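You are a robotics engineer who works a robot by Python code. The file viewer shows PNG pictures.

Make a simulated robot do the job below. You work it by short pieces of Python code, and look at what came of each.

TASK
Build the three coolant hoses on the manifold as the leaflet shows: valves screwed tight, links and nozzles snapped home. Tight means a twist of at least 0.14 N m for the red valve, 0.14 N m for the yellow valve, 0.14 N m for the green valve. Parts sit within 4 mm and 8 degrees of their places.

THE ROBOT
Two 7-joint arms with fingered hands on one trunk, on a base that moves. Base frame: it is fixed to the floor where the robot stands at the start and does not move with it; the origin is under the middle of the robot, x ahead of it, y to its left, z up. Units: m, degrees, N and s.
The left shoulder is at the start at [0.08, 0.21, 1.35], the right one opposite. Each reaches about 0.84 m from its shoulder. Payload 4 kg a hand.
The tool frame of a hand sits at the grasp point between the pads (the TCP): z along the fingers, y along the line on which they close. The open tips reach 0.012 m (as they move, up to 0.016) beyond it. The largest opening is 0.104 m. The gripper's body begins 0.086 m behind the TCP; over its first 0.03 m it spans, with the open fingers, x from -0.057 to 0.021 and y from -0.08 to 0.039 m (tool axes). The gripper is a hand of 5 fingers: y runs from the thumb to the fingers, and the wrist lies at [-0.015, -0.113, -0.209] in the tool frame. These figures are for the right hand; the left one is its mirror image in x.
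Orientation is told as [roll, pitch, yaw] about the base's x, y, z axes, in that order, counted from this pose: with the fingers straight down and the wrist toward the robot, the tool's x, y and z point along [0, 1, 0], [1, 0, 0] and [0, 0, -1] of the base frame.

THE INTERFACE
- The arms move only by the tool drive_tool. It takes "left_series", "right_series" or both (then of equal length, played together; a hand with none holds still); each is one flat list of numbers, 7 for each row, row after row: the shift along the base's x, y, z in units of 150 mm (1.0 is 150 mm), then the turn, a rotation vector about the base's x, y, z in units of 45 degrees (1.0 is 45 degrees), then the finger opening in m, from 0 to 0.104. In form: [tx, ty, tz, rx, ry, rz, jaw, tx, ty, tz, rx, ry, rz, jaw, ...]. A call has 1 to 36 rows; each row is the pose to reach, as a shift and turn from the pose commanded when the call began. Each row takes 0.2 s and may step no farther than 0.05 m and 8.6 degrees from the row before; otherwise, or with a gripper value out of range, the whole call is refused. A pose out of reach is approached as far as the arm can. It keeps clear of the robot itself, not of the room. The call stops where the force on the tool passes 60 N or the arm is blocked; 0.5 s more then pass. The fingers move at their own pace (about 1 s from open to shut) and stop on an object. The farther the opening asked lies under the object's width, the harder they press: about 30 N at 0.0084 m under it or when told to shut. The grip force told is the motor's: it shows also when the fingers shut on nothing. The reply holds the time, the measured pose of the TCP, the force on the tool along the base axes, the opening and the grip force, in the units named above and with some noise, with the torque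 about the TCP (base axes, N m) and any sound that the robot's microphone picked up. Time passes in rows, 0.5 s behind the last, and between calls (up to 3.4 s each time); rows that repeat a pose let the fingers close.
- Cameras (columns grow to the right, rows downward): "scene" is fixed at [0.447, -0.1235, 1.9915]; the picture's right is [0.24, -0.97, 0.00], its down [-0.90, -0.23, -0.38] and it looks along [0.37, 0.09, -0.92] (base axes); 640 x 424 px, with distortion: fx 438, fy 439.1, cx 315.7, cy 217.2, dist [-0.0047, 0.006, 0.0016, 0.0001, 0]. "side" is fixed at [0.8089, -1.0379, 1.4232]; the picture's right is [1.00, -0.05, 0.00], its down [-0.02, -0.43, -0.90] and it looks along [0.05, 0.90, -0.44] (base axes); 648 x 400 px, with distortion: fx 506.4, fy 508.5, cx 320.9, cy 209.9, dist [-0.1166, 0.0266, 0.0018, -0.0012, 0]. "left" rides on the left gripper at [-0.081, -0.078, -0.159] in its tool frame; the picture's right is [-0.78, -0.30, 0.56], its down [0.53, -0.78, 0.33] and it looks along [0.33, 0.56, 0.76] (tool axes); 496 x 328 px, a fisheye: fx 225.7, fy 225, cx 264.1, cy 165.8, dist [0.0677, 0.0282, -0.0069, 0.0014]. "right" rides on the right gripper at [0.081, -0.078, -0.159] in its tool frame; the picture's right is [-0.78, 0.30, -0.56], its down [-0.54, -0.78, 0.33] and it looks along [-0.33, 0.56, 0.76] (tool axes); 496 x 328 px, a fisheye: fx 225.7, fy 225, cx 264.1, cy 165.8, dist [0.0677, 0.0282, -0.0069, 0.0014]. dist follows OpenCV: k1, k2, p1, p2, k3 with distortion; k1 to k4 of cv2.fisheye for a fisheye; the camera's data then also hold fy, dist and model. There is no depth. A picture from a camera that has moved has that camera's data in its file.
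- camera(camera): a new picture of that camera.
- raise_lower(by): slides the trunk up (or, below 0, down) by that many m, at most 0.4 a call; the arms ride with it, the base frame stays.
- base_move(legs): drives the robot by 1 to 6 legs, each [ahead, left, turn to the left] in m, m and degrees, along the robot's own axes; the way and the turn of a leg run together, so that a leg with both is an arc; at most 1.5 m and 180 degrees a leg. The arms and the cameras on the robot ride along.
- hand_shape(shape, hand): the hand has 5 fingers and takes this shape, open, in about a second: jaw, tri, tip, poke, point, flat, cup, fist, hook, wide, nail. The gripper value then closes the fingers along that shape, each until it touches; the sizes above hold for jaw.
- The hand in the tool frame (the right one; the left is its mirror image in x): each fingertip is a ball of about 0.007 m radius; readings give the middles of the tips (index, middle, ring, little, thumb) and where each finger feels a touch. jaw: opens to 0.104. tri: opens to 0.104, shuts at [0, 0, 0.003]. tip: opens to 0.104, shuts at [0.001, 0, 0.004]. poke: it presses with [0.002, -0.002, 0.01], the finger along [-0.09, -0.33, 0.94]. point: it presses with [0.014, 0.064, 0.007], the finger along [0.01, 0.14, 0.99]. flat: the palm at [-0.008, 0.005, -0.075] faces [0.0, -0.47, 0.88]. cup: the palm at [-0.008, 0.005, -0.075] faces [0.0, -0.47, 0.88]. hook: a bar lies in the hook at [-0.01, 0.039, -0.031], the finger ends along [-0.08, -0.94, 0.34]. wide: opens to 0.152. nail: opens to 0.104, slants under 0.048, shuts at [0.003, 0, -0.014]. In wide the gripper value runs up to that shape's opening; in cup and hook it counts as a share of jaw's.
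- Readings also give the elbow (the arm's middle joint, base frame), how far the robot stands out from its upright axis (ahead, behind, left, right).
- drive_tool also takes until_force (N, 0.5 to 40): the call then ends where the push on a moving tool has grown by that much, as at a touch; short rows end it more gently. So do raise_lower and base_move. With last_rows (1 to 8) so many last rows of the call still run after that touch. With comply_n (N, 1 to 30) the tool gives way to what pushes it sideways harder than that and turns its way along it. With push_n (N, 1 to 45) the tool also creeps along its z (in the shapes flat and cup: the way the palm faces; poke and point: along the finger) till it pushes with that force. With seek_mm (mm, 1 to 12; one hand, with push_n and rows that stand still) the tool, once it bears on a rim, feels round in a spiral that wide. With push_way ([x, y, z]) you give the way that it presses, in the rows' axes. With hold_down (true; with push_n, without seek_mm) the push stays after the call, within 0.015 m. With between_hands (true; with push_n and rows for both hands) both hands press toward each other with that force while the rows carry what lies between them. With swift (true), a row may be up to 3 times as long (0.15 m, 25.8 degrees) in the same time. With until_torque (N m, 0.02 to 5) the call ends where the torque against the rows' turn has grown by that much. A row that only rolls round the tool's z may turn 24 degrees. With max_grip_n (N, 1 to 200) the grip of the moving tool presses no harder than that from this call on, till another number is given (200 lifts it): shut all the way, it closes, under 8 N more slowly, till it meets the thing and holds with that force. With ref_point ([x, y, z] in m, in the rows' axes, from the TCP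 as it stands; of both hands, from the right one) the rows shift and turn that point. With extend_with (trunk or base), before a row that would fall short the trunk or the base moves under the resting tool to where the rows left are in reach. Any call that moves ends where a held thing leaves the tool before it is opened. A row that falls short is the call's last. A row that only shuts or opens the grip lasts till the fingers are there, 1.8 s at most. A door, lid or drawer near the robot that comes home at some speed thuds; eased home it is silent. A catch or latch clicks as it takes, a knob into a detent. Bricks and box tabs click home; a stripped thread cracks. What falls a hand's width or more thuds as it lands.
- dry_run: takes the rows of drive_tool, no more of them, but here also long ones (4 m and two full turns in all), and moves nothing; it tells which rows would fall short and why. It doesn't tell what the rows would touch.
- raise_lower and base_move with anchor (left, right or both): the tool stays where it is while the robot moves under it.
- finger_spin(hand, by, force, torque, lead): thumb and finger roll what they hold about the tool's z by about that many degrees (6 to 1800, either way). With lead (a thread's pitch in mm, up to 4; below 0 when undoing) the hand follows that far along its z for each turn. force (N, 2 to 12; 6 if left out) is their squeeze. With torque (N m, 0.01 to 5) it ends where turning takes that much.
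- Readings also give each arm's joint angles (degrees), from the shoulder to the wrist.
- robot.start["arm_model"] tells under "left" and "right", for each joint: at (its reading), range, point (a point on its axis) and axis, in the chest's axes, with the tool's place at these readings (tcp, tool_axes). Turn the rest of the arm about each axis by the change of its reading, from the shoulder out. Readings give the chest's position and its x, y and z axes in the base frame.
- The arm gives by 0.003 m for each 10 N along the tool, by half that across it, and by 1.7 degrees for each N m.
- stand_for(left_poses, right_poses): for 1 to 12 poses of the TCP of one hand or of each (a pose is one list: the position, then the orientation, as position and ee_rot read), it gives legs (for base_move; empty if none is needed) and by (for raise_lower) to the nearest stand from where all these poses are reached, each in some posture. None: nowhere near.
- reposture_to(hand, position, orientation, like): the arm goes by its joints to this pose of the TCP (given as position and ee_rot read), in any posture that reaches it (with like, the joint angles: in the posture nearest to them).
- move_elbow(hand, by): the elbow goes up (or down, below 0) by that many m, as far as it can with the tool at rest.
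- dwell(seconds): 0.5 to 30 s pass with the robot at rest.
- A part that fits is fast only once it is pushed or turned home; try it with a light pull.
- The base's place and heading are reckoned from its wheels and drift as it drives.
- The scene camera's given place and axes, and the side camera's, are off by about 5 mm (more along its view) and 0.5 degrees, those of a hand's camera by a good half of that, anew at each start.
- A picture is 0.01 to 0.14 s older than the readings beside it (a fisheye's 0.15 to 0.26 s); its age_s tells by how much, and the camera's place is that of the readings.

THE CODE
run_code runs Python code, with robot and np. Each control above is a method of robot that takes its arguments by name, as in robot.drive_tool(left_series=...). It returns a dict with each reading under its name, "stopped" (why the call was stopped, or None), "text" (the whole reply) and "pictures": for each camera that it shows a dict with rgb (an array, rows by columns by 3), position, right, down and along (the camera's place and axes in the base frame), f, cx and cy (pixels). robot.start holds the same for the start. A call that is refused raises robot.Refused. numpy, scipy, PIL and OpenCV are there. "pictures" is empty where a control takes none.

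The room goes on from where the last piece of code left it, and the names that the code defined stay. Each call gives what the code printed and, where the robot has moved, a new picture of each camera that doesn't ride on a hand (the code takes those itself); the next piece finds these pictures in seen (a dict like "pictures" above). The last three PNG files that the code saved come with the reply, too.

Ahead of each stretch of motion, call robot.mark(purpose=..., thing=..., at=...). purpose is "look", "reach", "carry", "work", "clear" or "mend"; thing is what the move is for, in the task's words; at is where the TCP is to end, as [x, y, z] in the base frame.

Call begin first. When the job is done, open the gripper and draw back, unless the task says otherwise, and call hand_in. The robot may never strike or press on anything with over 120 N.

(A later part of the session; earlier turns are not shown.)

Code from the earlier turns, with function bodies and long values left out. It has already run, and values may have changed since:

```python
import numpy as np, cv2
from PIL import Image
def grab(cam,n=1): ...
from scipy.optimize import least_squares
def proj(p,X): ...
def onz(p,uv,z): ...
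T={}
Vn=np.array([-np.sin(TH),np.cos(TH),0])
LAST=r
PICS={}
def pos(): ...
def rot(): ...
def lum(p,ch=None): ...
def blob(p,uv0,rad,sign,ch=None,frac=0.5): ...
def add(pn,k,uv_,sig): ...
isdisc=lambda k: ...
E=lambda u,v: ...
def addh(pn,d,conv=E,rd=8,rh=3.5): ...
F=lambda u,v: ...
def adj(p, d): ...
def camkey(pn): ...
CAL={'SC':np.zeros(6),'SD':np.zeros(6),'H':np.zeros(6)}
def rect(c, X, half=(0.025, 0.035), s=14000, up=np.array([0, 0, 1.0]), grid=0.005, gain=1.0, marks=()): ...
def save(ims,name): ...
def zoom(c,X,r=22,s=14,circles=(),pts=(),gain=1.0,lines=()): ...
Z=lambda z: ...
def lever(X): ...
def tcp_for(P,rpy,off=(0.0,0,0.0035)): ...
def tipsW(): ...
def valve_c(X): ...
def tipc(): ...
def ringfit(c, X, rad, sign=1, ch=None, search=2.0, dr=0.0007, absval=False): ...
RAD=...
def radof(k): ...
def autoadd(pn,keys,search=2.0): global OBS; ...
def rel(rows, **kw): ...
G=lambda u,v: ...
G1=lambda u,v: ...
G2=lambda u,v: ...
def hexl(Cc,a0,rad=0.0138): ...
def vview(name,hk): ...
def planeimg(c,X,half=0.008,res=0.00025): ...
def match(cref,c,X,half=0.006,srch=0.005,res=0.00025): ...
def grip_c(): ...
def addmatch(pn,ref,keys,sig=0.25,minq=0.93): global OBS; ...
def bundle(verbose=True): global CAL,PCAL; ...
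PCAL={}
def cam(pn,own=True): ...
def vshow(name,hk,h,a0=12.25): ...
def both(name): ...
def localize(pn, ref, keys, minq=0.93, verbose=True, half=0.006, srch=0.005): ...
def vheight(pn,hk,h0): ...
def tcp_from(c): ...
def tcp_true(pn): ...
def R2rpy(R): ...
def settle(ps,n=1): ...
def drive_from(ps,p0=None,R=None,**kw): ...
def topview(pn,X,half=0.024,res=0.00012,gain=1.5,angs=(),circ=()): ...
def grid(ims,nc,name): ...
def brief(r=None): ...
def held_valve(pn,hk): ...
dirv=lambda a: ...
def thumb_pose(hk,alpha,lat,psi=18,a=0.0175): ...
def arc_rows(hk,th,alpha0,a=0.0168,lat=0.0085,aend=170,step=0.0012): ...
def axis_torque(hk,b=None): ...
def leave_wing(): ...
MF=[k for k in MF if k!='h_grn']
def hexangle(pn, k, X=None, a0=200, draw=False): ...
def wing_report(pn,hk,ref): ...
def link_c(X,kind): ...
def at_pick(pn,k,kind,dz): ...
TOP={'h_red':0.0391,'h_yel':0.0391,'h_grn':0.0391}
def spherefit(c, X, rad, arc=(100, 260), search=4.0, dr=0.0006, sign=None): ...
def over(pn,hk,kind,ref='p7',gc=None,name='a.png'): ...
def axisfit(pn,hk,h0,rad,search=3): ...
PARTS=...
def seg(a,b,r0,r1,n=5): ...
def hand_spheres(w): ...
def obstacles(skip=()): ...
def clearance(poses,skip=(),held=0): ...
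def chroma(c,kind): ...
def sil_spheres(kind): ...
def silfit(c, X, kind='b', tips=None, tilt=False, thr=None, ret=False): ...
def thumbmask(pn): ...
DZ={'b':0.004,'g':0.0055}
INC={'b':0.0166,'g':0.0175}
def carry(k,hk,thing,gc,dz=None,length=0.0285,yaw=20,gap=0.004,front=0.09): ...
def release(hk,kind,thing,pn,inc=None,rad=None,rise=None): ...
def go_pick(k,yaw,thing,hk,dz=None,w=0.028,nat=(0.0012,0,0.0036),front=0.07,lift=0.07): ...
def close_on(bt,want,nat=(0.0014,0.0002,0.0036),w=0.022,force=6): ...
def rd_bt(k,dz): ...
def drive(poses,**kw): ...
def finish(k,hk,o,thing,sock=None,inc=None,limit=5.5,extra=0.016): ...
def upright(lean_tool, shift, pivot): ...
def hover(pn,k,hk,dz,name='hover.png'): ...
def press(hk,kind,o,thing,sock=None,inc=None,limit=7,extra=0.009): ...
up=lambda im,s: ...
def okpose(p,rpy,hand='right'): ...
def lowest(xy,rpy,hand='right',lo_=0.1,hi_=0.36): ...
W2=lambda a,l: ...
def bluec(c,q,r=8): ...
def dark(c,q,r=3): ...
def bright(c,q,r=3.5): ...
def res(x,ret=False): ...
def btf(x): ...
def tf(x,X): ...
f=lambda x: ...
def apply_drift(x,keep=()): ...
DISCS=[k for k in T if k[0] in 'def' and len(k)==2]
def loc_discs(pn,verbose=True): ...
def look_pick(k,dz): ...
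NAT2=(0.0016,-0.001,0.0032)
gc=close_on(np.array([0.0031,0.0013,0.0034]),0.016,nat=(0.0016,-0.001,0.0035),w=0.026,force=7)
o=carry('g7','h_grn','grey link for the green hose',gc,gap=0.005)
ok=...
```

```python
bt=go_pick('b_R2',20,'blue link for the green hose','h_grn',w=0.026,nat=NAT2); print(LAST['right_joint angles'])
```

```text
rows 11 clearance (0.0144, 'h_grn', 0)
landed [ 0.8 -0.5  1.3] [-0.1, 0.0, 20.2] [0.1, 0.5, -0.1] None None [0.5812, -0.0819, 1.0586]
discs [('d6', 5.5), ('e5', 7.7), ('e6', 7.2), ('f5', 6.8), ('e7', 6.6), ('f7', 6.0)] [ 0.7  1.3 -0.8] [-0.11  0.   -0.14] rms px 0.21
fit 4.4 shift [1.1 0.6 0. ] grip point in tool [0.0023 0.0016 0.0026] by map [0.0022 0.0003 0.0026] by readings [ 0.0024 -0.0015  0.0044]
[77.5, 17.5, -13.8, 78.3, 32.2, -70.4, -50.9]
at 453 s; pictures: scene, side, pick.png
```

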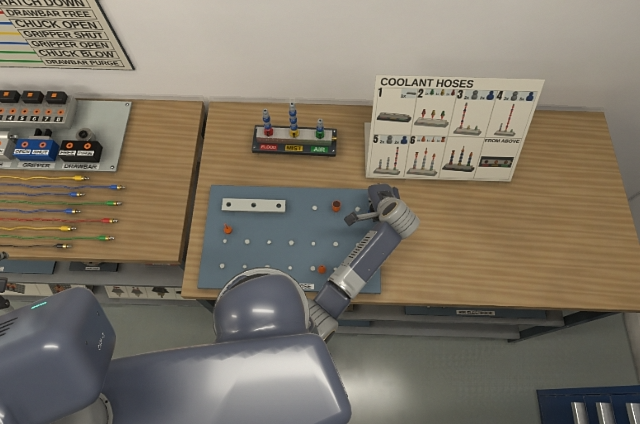

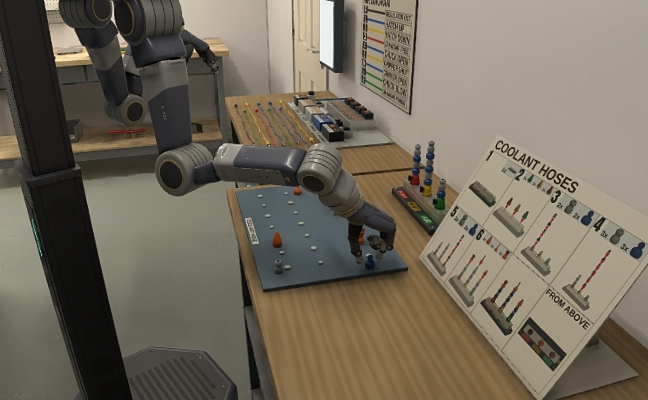

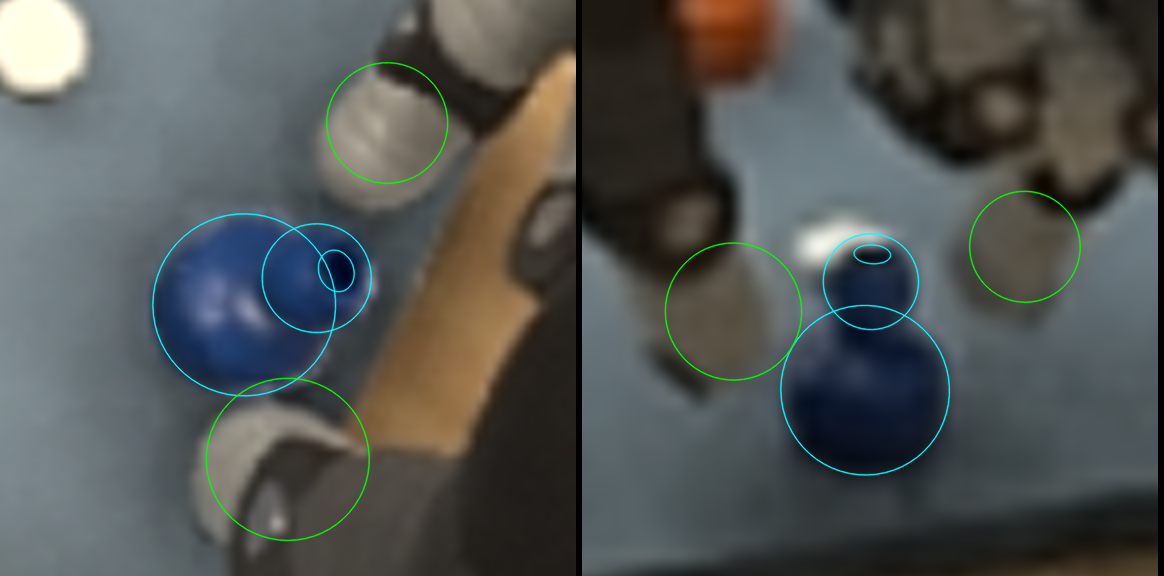

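```python
gc=close_on(np.array([0.0023,0.0013,0.0028]),0.012,nat=NAT2,w=0.022,force=6); print(gc,pos())
assert 0.0028<gc[2]<0.0047
GRIP=6
o=carry('b_R2','h_grn','blue link for the green hose',gc,gap=0.005); print(o,LAST['right_joint angles'])
```

```text
grip 6.4 0.0081 [[0.0013, 0.0046, 0.0042], [0.0002, -0.0066, 0.0031]] None t 454.2
[ 0.0008 -0.001   0.0036] [ 0.9509 -0.1562  0.897 ]
rows 12 clearance (0.0157, 'h_grn', 8) (0.0555, 'h_yel', 0)
landed [ 0.3 -1.1 -0. ] [-0.1, 0.0, 20.2] [-0.2, 0.0, -0.6] None None grip 6.4 [[0.0008, 0.004, 0.0039], [0.0003, -0.0068, 0.0028]]
loc o_b_R2 6 [ 1.1  1.5 -0.8] [-0.05  0.01 -0.07] rms px 0.14
top - lower top: picture [-0.8 -1.7 33.5] hand pose+touch [-0.8 -1.7 33.5] readings [ 0.  -3.  34.1]
[-0.0008 -0.0017  0.0335] [44.5, 51.7, -20.2, 51.2, 23.9, -64.3, -13.1]
at 457 s; pictures: scene, side, hover.png
```

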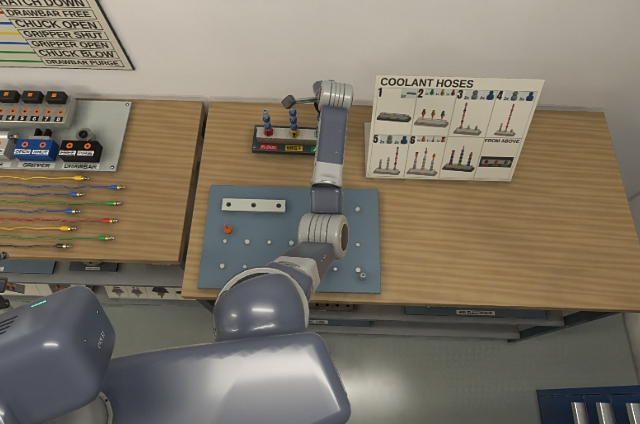

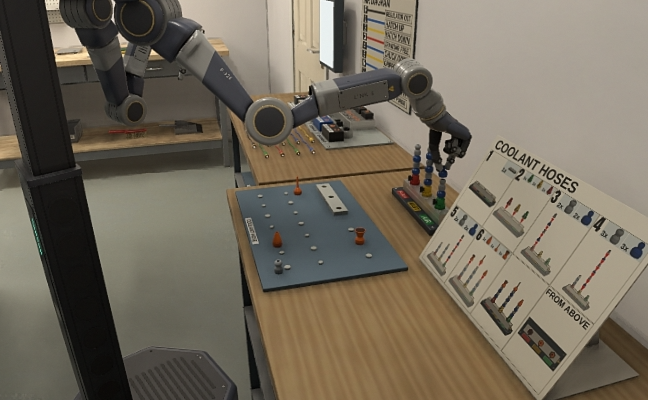

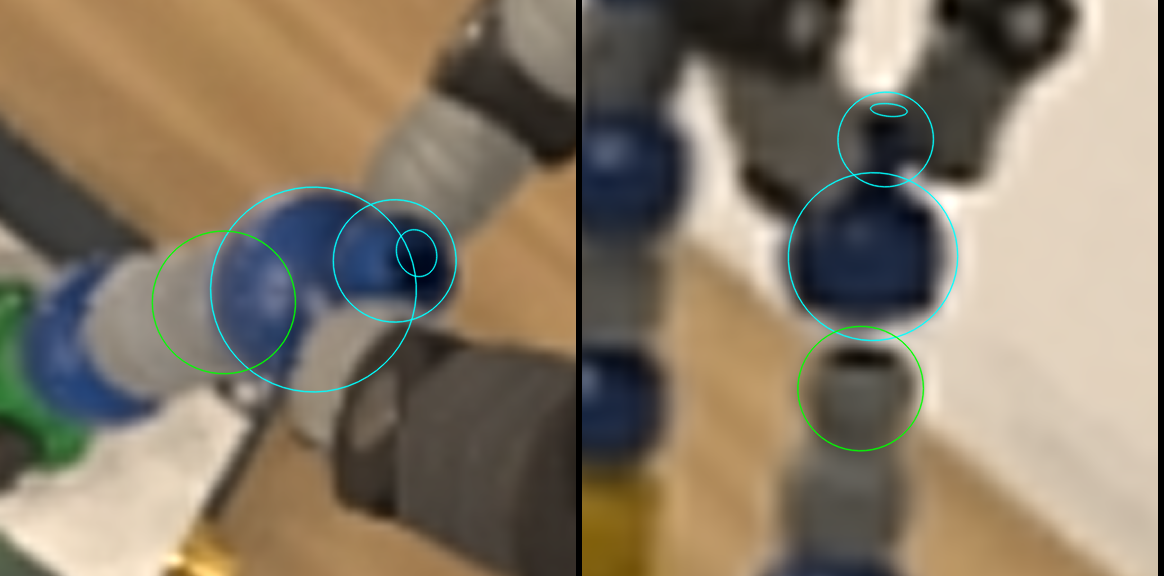

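```python
ok=finish('b_R2','h_grn',np.array([-0.001,-0.0014,0.0336]),'blue link on the green hose',sock=np.array([-0.0018,-0.0016])); print(ok,TOP,PARTS)
```

```text
moved [  2.1   1.7 -19.6] expected -17.2 F [0.7, 2.0, 2.4] heard snap | stopped in row 11  of 12 grip 6.0 [[0.0013, 0.0037, 0.0048], [0.0004, -0.007, 0.0033]]
released [1.1433 0.0389 1.0146] [0.5, 0.4, -0.2] None None
loc r_b_R2 6 [-0.1  0.8 -1.3] [-0.02 -0.05 -0.1 ] rms px 0.16
True {'h_red': 0.107, 'h_yel': 0.1408, 'h_grn': 0.08940000000000001} {'g6': 'g', 'cone': 'c', 'flare': 'f', 'needle': 'n'}
at 462 s; pictures: scene, side, done.png
```

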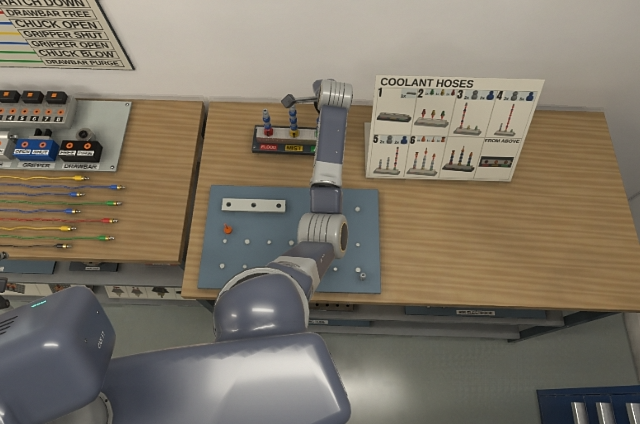

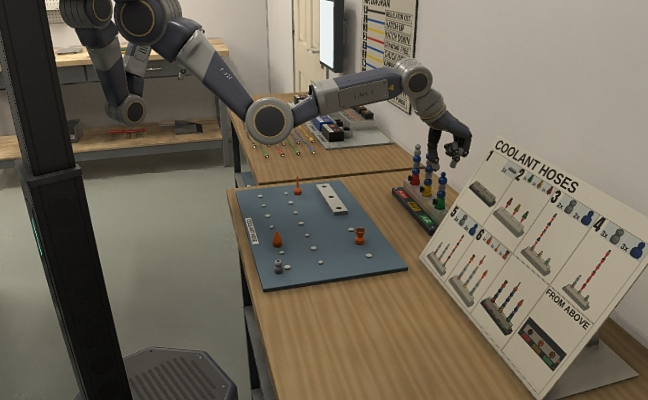

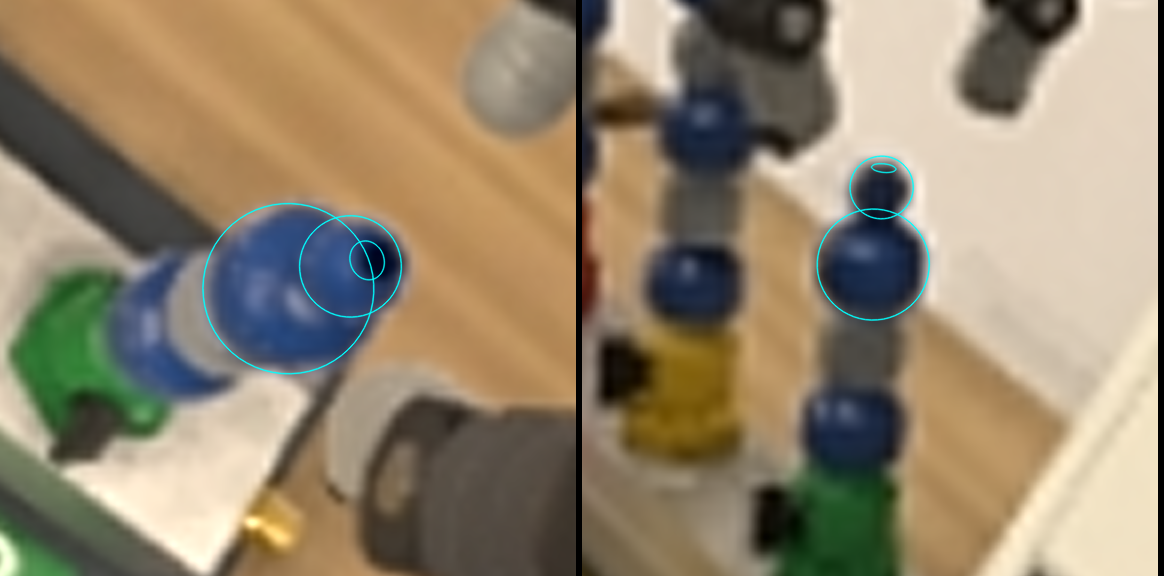

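```python
bt=go_pick('g6',25,'grey link for the green hose','h_grn',w=0.03,nat=NAT2); print(LAST['right_joint angles'])
```

```text
rows 15 clearance (0.0136, 'h_grn', 0)
landed [-1.6  0.2  1.4] [0.0, -0.2, 24.6] [0.9, -0.8, 0.1] None None [0.5006, 0.0109, 1.0511]
discs [('d3', 6.6), ('d4', 6.9), ('d6', 6.5), ('d7', 4.4), ('e5', 6.2), ('e6', 5.8), ('f5', 4.8), ('e4', 6.0), ('d5', 6.2), ('e7', 5.6), ('f7', 4.5)] [-0.2  1.5 -0.9] [ 0.03 -0.05 -0.03] rms px 0.17
fit 4.1 shift [ 0.4 -0.2  0. ] grip point in tool [0.0023 0.002  0.0029] by map [0.0026 0.0017 0.0029] by readings [0.0008 0.0003 0.0046]
[86.6, -5.6, 6.3, 101.5, 37.3, -89.0, -78.9]
at 465 s; pictures: scene, side, pick.png
```

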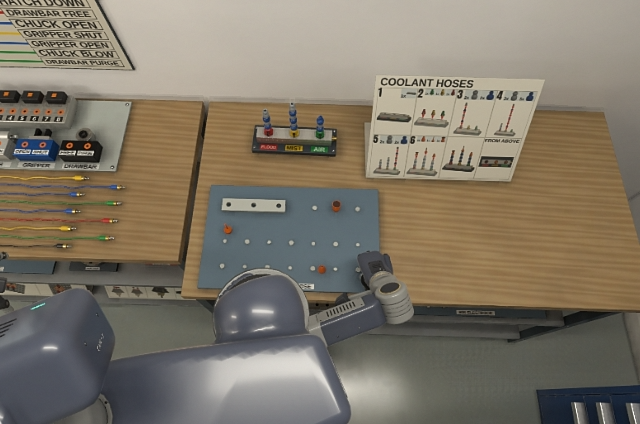

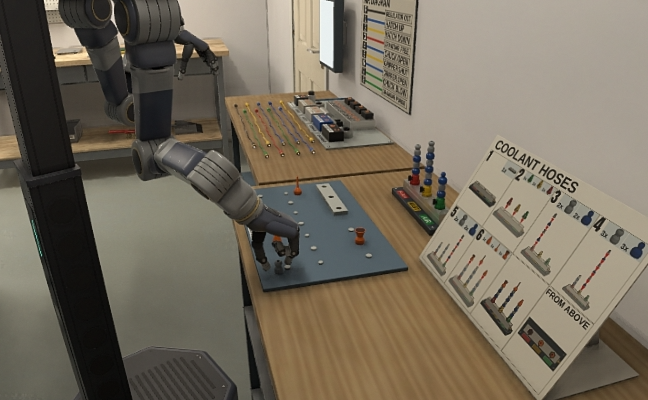

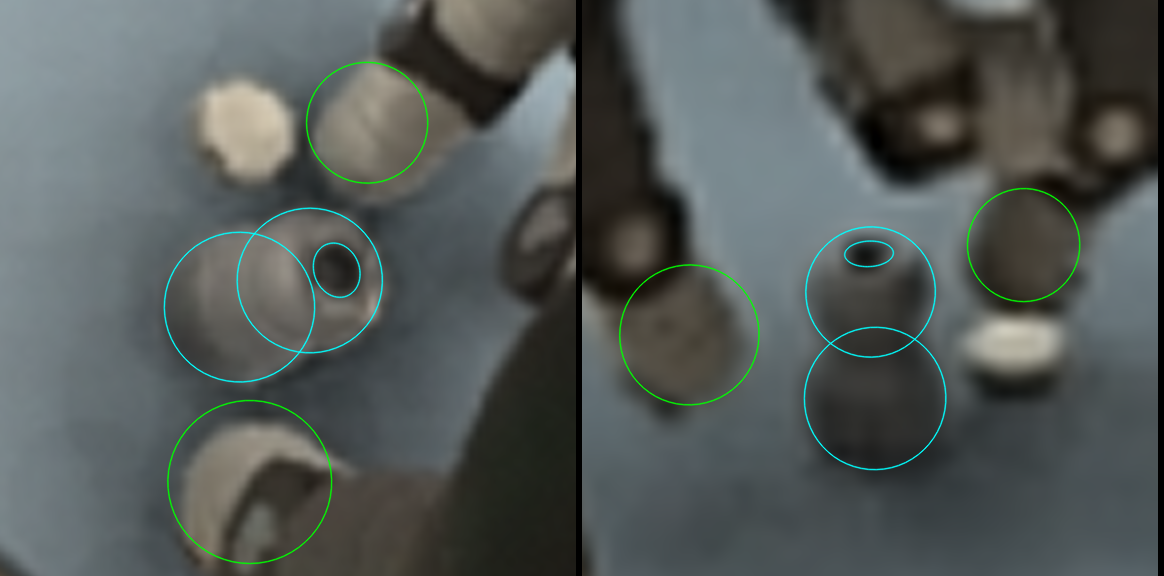

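```python
gc=close_on(np.array([0.0024,0.0019,0.0030]),0.016,nat=(0.0016,-0.001,0.0037),w=0.026,force=7); print(gc,pos())
assert 0.0026<gc[2]<0.0049
GRIP=8
o=carry('g6','h_grn','grey link for the green hose',gc,gap=0.005); print(o,LAST['right_joint angles'])
```

```text
grip 7.3 0.0139 [[0.0016, 0.0056, 0.0042], [0.0005, -0.0088, 0.0033]] None t 466.6
[ 0.0011 -0.0016  0.0037] [ 0.7659 -0.1709  0.8961]
rows 17 clearance (0.0143, 'h_grn', 13) (0.0556, 'h_yel', 1)
landed [ 1.6 -1.6 -2.6] [0.3, 0.2, 20.3] [-0.6, 0.0, -0.6] None None grip 7.5 [[0.0018, 0.0066, 0.004], [0.0008, -0.0091, 0.0018]]
loc o_g6 5 [-0.   0.2 -1.1] [-0.01 -0.04 -0.02] rms px 0.1
ring 3.7
top - lower top: picture [ 0.4 -3.3 32.8] hand pose+touch [ 0.2 -1.7 32.8] readings [ 1.5 -2.6 32. ]
[ 0.0003 -0.0025  0.0328] [42.6, 52.6, -15.3, 51.4, 21.6, -66.9, -14.5]
at 470 s; pictures: scene, side, hover.png
```

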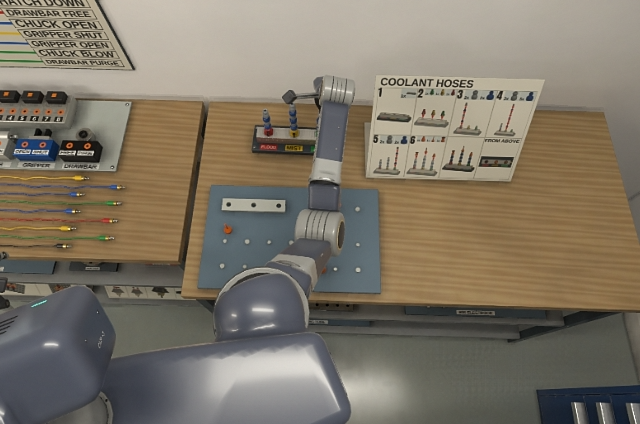

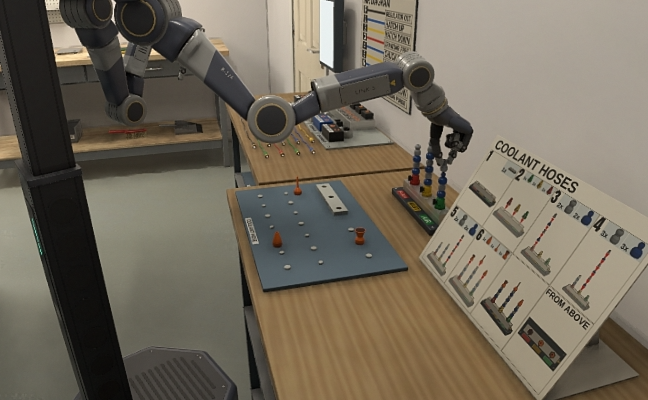

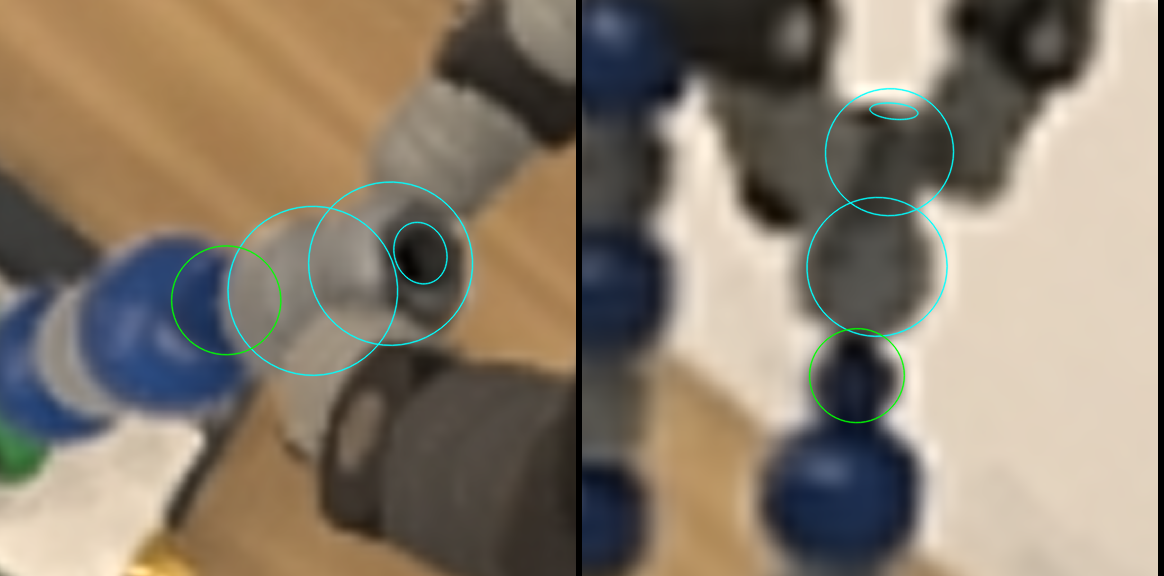

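```python
ok=finish('g6','h_grn',np.array([-0.0003,-0.0021,0.0320]),'grey link on the green hose',sock=np.array([-0.0011,-0.0022])); print(ok,TOP,PARTS)
```

```text
moved [  2.2   3.1 -15.1] expected -14.5 F [1.0, 0.7, 1.3] heard snap | stopped in row 10  of 11 grip 8.3 [[0.0008, 0.0059, 0.0046], [0.0006, -0.0087, 0.0021]]
released [1.1432 0.0388 1.0313] [0.5, 0.5, 0.5] None None
loc r_g6 6 [ 0.1  0.4 -0.5] [-0.04 -0.02 -0.02] rms px 0.1
axis fit (array([-0.0003, -0.0007,  0.1089]), np.float64(5.4)) expected 0.10690000000000001
True {'h_red': 0.107, 'h_yel': 0.1408, 'h_grn': 0.10690000000000001} {'cone': 'c', 'flare': 'f', 'needle': 'n'}
at 475 s; pictures: scene, side, done.png
```

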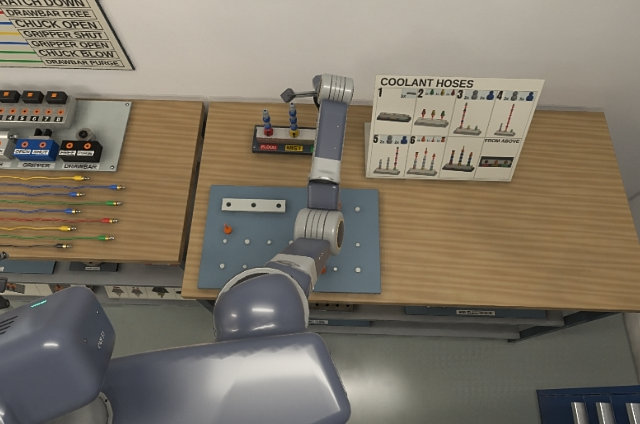

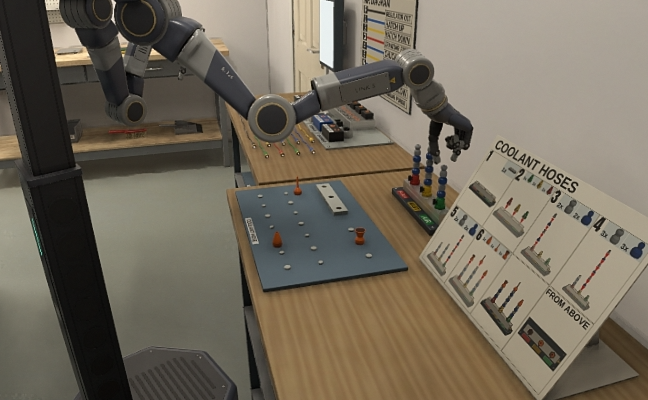

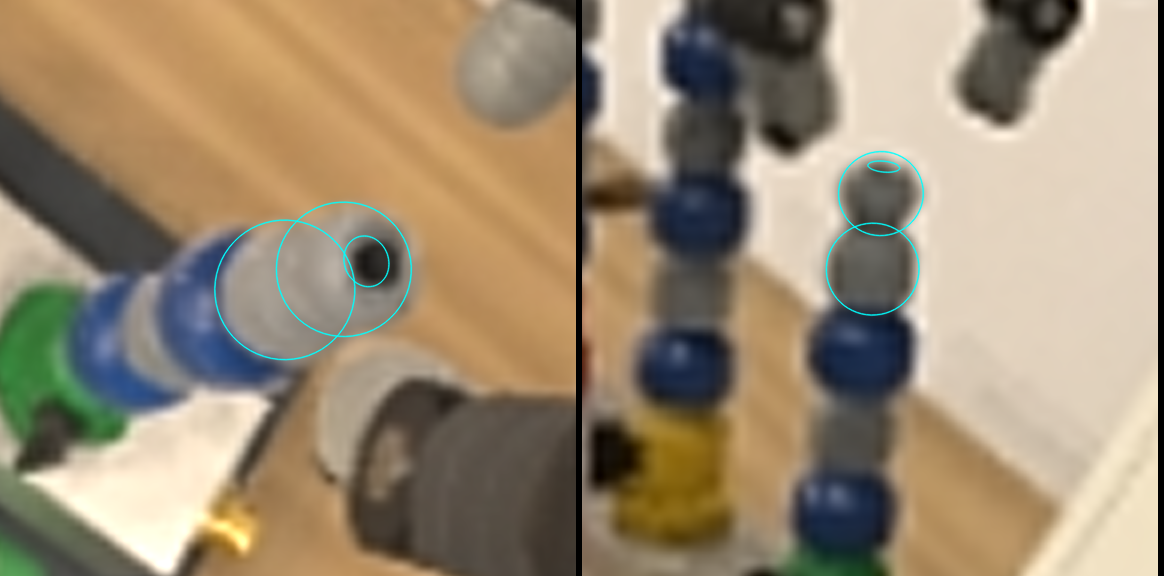

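```python
sd=grab('side',30); PICS['SDn0']=(sd,PICS['r_g6'][1]); cs=cam('SDn0')
sc=grab('scene',30)
ims=[]
for k in ('flare','cone','needle'):
    X=T[k]; L=[np.array([X+Z(-0.005*i)+Vn*0+np.array([-0.002,0,0]),X+Z(-0.005*i)+np.array([0.002,0,0])]) for i in range(0,11 if k=='needle' else 8)]
    ims.append(zoom(cs,X+Z(-0.018 if k!='needle' else -0.026),r=14,s=22,lines=L,gain=1.5))
save(ims,'a.png')
A_=np.clip(cv2.resize(sd['rgbf'][230:385,440:600],None,fx=6,fy=6,interpolation=cv2.INTER_LANCZOS4)*1.2,0,255).astype(np.uint8)
B_=np.clip(cv2.resize(sc['rgbf'][130:182,400:520],None,fx=8,fy=8,interpolation=cv2.INTER_LANCZOS4)*1.1,0,255).astype(np.uint8)
save([A_,B_],'b.png')
ims=[]
for k,pns in (('flare',['k_b_R1','k_b_R2','k_g7']),('cone',['k_g6','k_g7','k_b_R1']),('needle',['k_b_L2','k_b_L1','k_g1'])):
    for pn in pns:
        ims.append(zoom(cam(pn),T[k]+Z(-0.018 if k!='needle' else -0.026),r=28,s=7,gain=1.7,pts=[T[k]]))
grid(ims,3,'c.png')
```

```text
at 475 s; pictures: a.png, b.png, c.png
```

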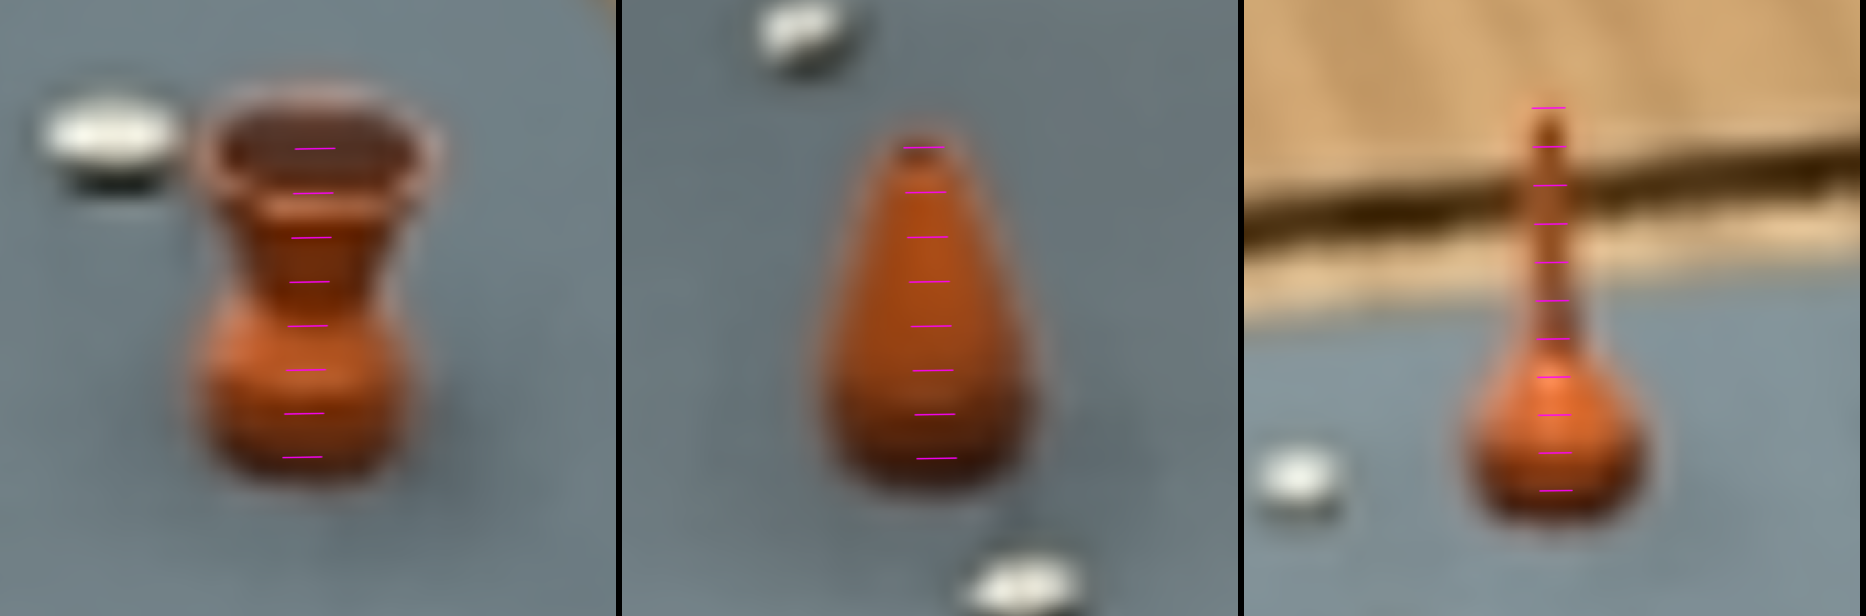

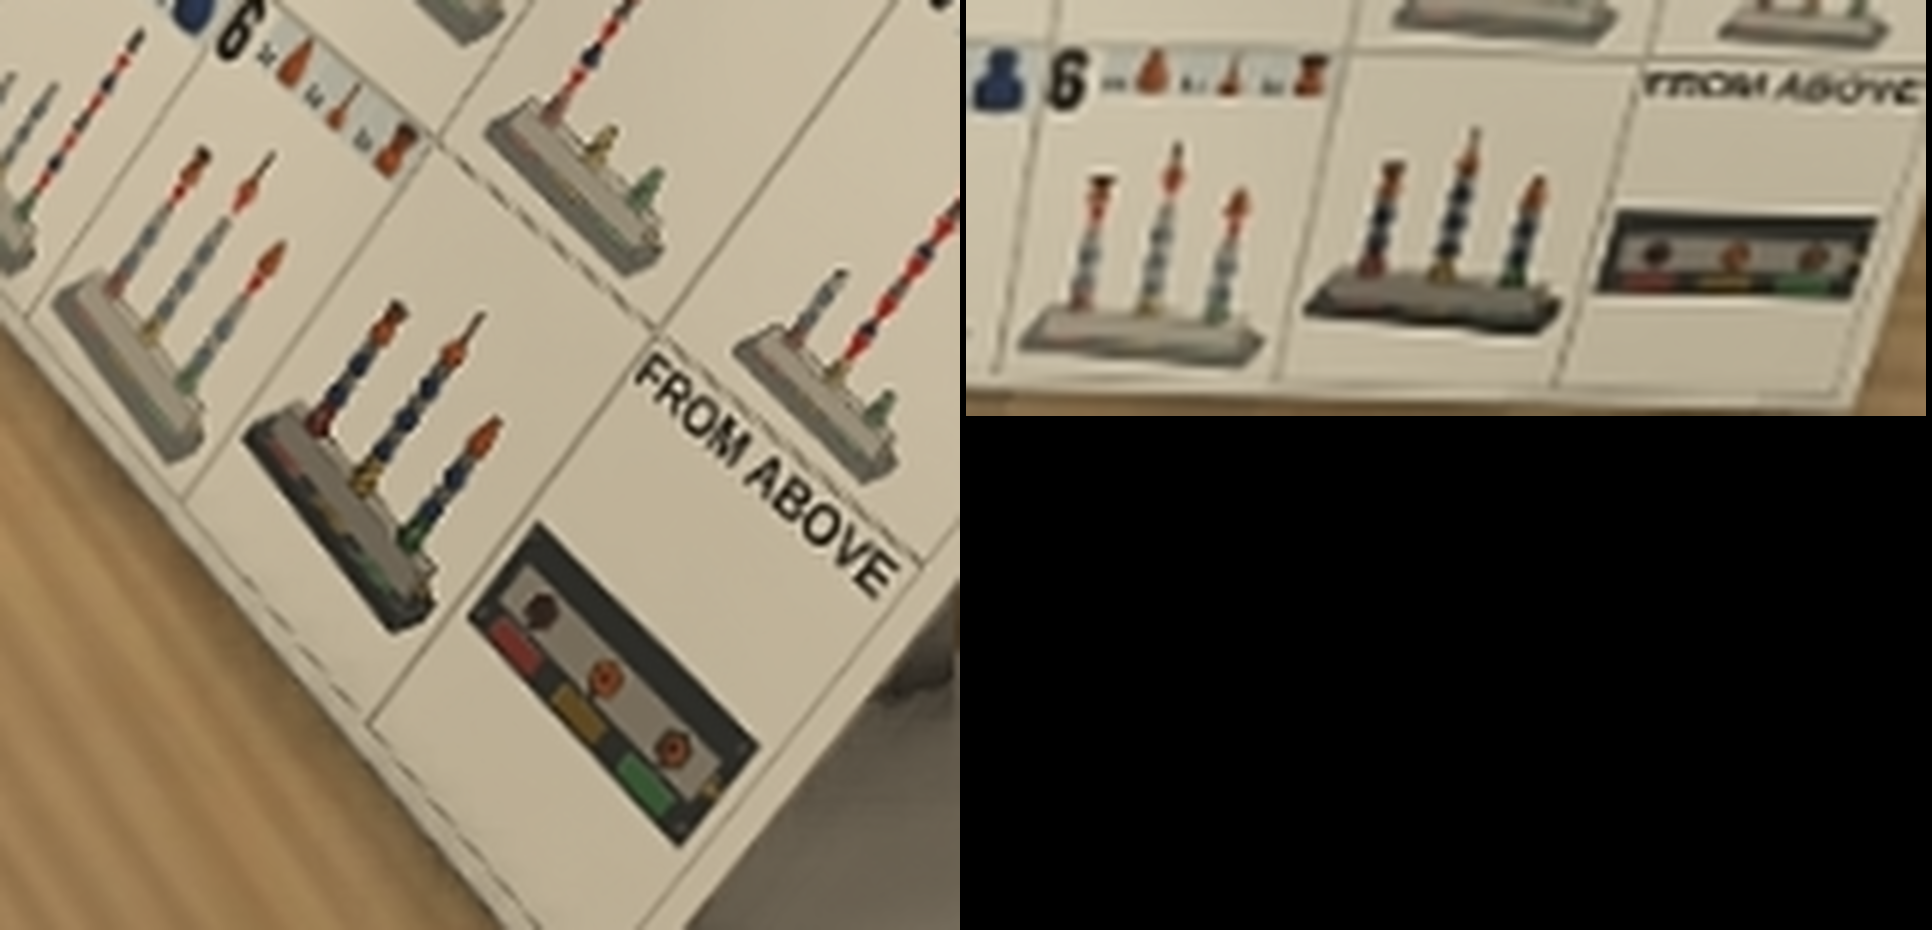

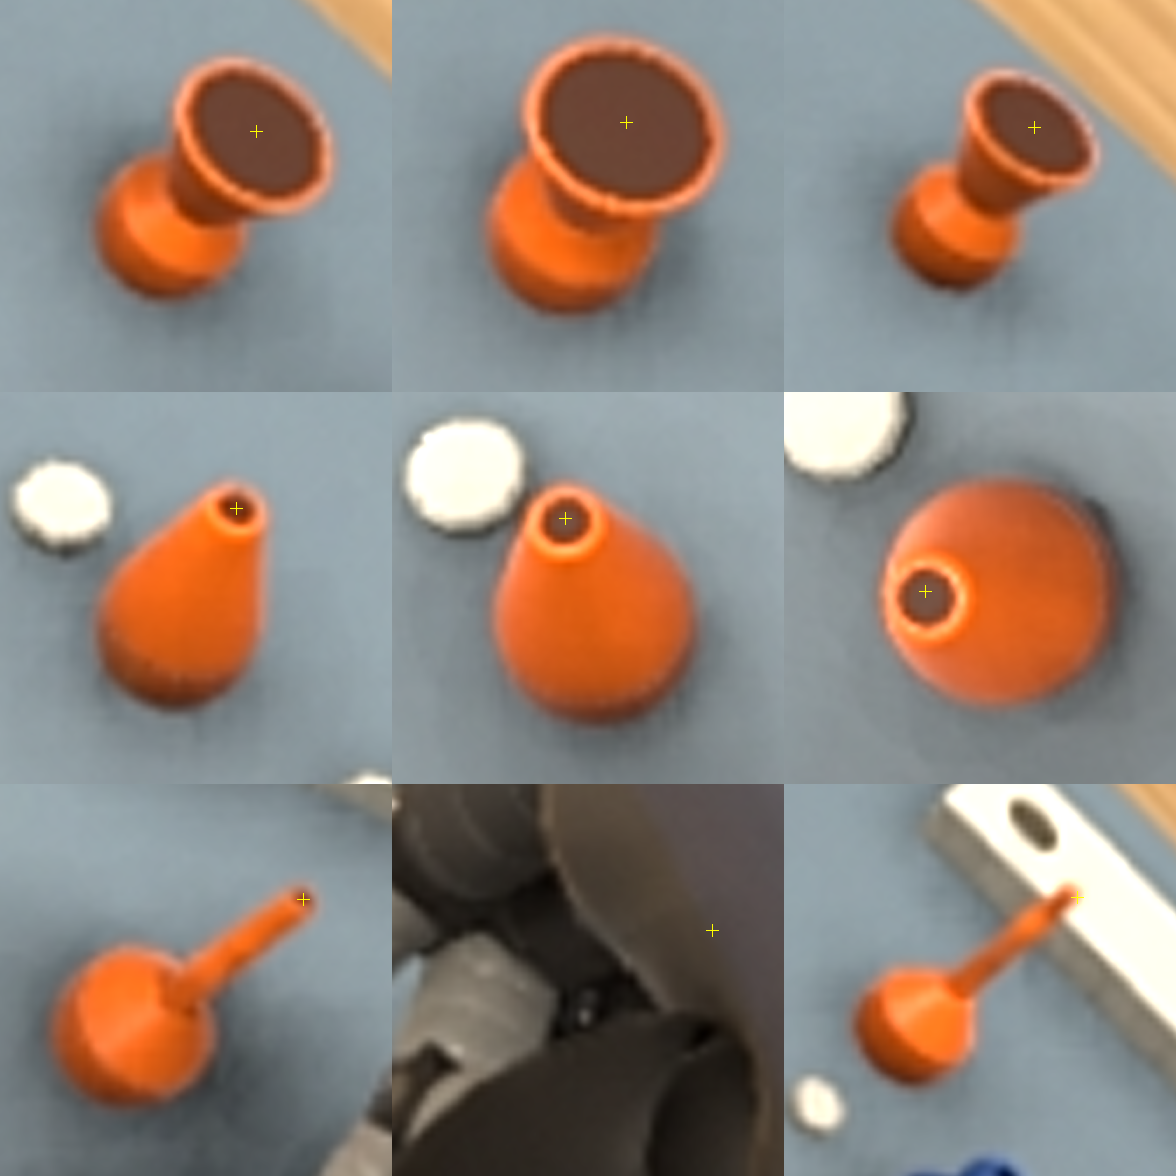

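```python
LEN={'f':0.0351,'c':0.0355,'n':0.0528}
for kd in LEN: INC[kd]=LEN[kd]-0.0121
DZ.update({'f':0.0135,'c':0.020,'n':0.026})
def prof_c(X,kind):
    L=LEN[kind]; top={'f':[(X,0.0117),(X,0.0098),(X+Z(-0.017),0.0065)],'c':[(X,0.0042),(X,0.0025)],'n':[(X,0.002),(X+Z(-0.032),0.003)]}[kind]
    return top+[(X+Z(-L+0.008),-0.0107)]
def look_pick(k,dz):
    kind=PARTS[k]
    pn='k_'+k; both(pn); ok=loc_discs(pn); c=cam(pn); b,Rb=tcp_true(pn)
    X=T[k].copy()
    if kind in 'fc':
        u,s=ringfit(c,X,{'f':0.0098,'c':0.0025}[kind],1,search=4); X=onz(c,u,X[2])[0]
    else: X,ex,s=silfit(c,X,kind,thumbmask(pn))
    bt=(X+Z(-dz)-b)@Rb
    print('fit',round(float(s),1),'shift',np.round((X-T[k])*1000,1),'grip point in tool',bt,'by map',(T[k]+Z(-dz)-b)@Rb,'by readings',(T[k]+Z(-dz)-pos())@rot())
    cs=prof_c(X,kind)
    save([zoom(c,X+Z(-dz),r=40,s=7,circles=cs+tipc(),gain=1.7),zoom(cam('SD'+pn),X+Z(-dz),r=20,s=14,circles=cs+tipc(),gain=1.5)],'pick.png')
    return bt
bt=go_pick('flare',20,'flare nozzle for the red hose','h_grn',w=0.036,nat=(0.0016,-0.001,0.0035),lift=0.075); print(LAST['right_joint angles'])
```

```text
rows 10 clearance (0.0164, 'h_grn', 1)
landed [1.  0.9 0.1] [0.2, -0.1, 20.1] [-0.4, -0.3, 0.0] None None [0.5489, -0.0413, 1.0505]
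few discs [('e5', 6.5), ('f5', 6.4), ('e4', 7.4)]
fit 4.2 shift [-2.5  2.2  0. ] grip point in tool [ 0.0034 -0.0033  0.0037] by map [ 0.0005 -0.0017  0.0037] by readings [ 0.0011 -0.0023  0.0036]
[60.7, 8.6, -9.5, 87.9, 23.5, -66.0, -38.0]
at 477 s; pictures: scene, side, pick.png
```

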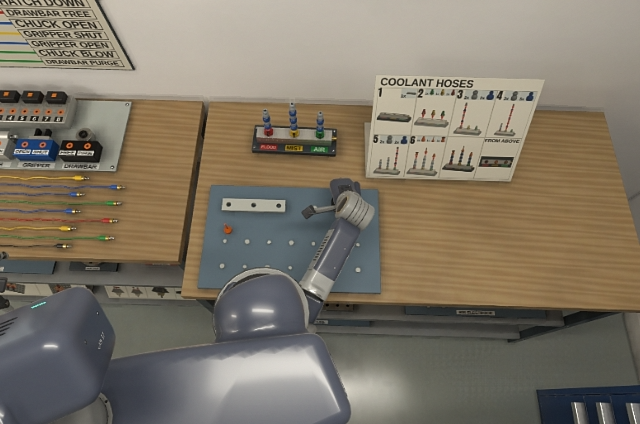

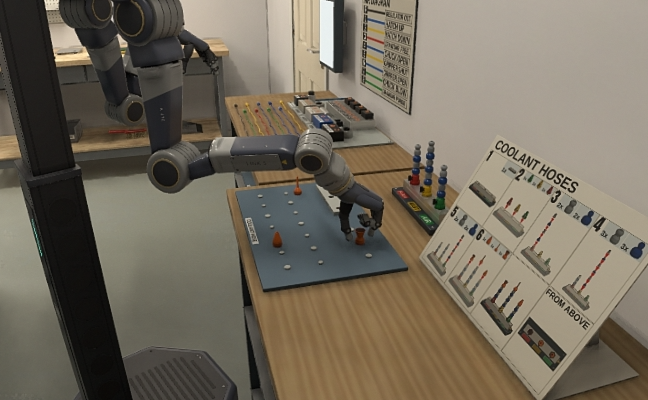

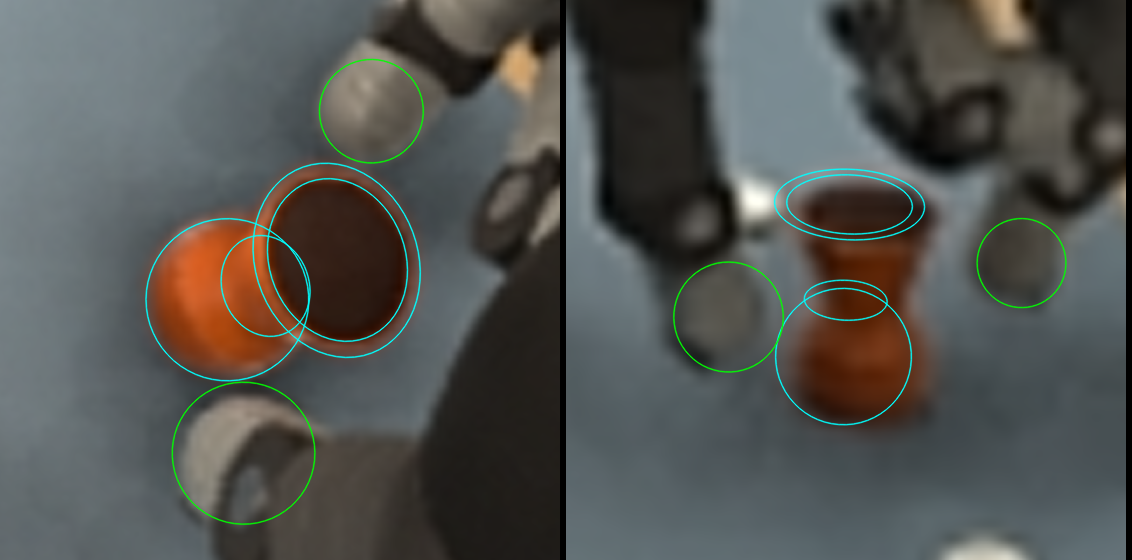

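```python
pn='k_flare'; PCAL[pn]=np.zeros(6); c=cam(pn); Xs=[];U=[]; im=up(c['rgb'],3).copy()
for k in DISCS:
    q=proj(c,T[k])[0]; d=T[k]-c['position']
    if not(10<q[0]<470 and 10<q[1]<318) or np.linalg.norm(d)>0.42 or d@c['along']<0: continue
    u,s=ringfit(c,T[k],RAD[k],-1,search=6); print(k,np.round(q,1),np.round(u-q,1),round(float(s),1))
    cv2.circle(im,tuple(int(x) for x in q*3+1),4,(0,255,255),1)
    if s>4.3: Xs.append(T[k]);U.append(u)
for k in MF:
    d,s=match(cam('y3'),c,T[k],0.007,0.008); print(k,np.round(d*1000,1),round(float(s),2))
    if s>0.8: Xs.append(T[k]); U.append(proj(c,T[k]+d)[0])
u,s=ringfit(c,T['flare'],0.0098,1,search=5); Xs.append(T['flare']); U.append(u)
sg=np.array([.0015]*3+[np.radians(0.15)]*3)
f=lambda x:np.r_[((proj(adj(PICS[pn][0],CAL['H']+x),Xs)-U)/0.25).ravel(),x/sg]
rr=least_squares(f,np.zeros(6),x_scale=1e-3,loss='soft_l1'); PCAL[pn]=rr.x; print(np.round(rr.x[:3]*1000,1),np.round(np.degrees(rr.x[3:]),2),np.round(rr.fun[:-6]*.25,1))
c=cam(pn); b,Rb=tcp_true(pn); X=onz(c,u,T['flare'][2])[0]; print(b,pos(),X-T['flare'],(X+Z(-0.0135)-b)@Rb)
Image.fromarray(im).save('a.png')
```

```text
e5 [119.5 278.1] [-1.5 -2.3] 6.5
f5 [196.  171.2] [-2.2 -0.2] 6.4
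e4 [ 49.8 225.4] [ 1.  -1.2] 7.4
f7 [291.5 243.4] [-2.8 -5.3] 0.1
mFL [0. 0. 0.] 0.0
mNL [0. 0. 0.] 0.0
sFL [0. 0. 0.] 0.0
sNL [0. 0. 0.] 0.0
lab1 [-5.2 -2.9  0. ] 0.73
lab2 [-4.2 -3.4  0. ] 0.68
lab3 [-4.  -1.6  0. ] 0.84
lab4 [-5.2 -1.8  0. ] 0.94
[ 3.  -0.3 -2.8] [-0.06 -0.03 -0.04] [ 0.4  0.1  0.   0.1 -0.5 -0.  -0.1  0.1  0.3 -0.  -0.1 -0.5]
[ 0.9403 -0.0602  0.8973] [ 0.9412 -0.0592  0.8935] [-0.0002 -0.0003  0.    ] [ 0.0015 -0.0014  0.0074]
at 477 s; pictures: a.png
```

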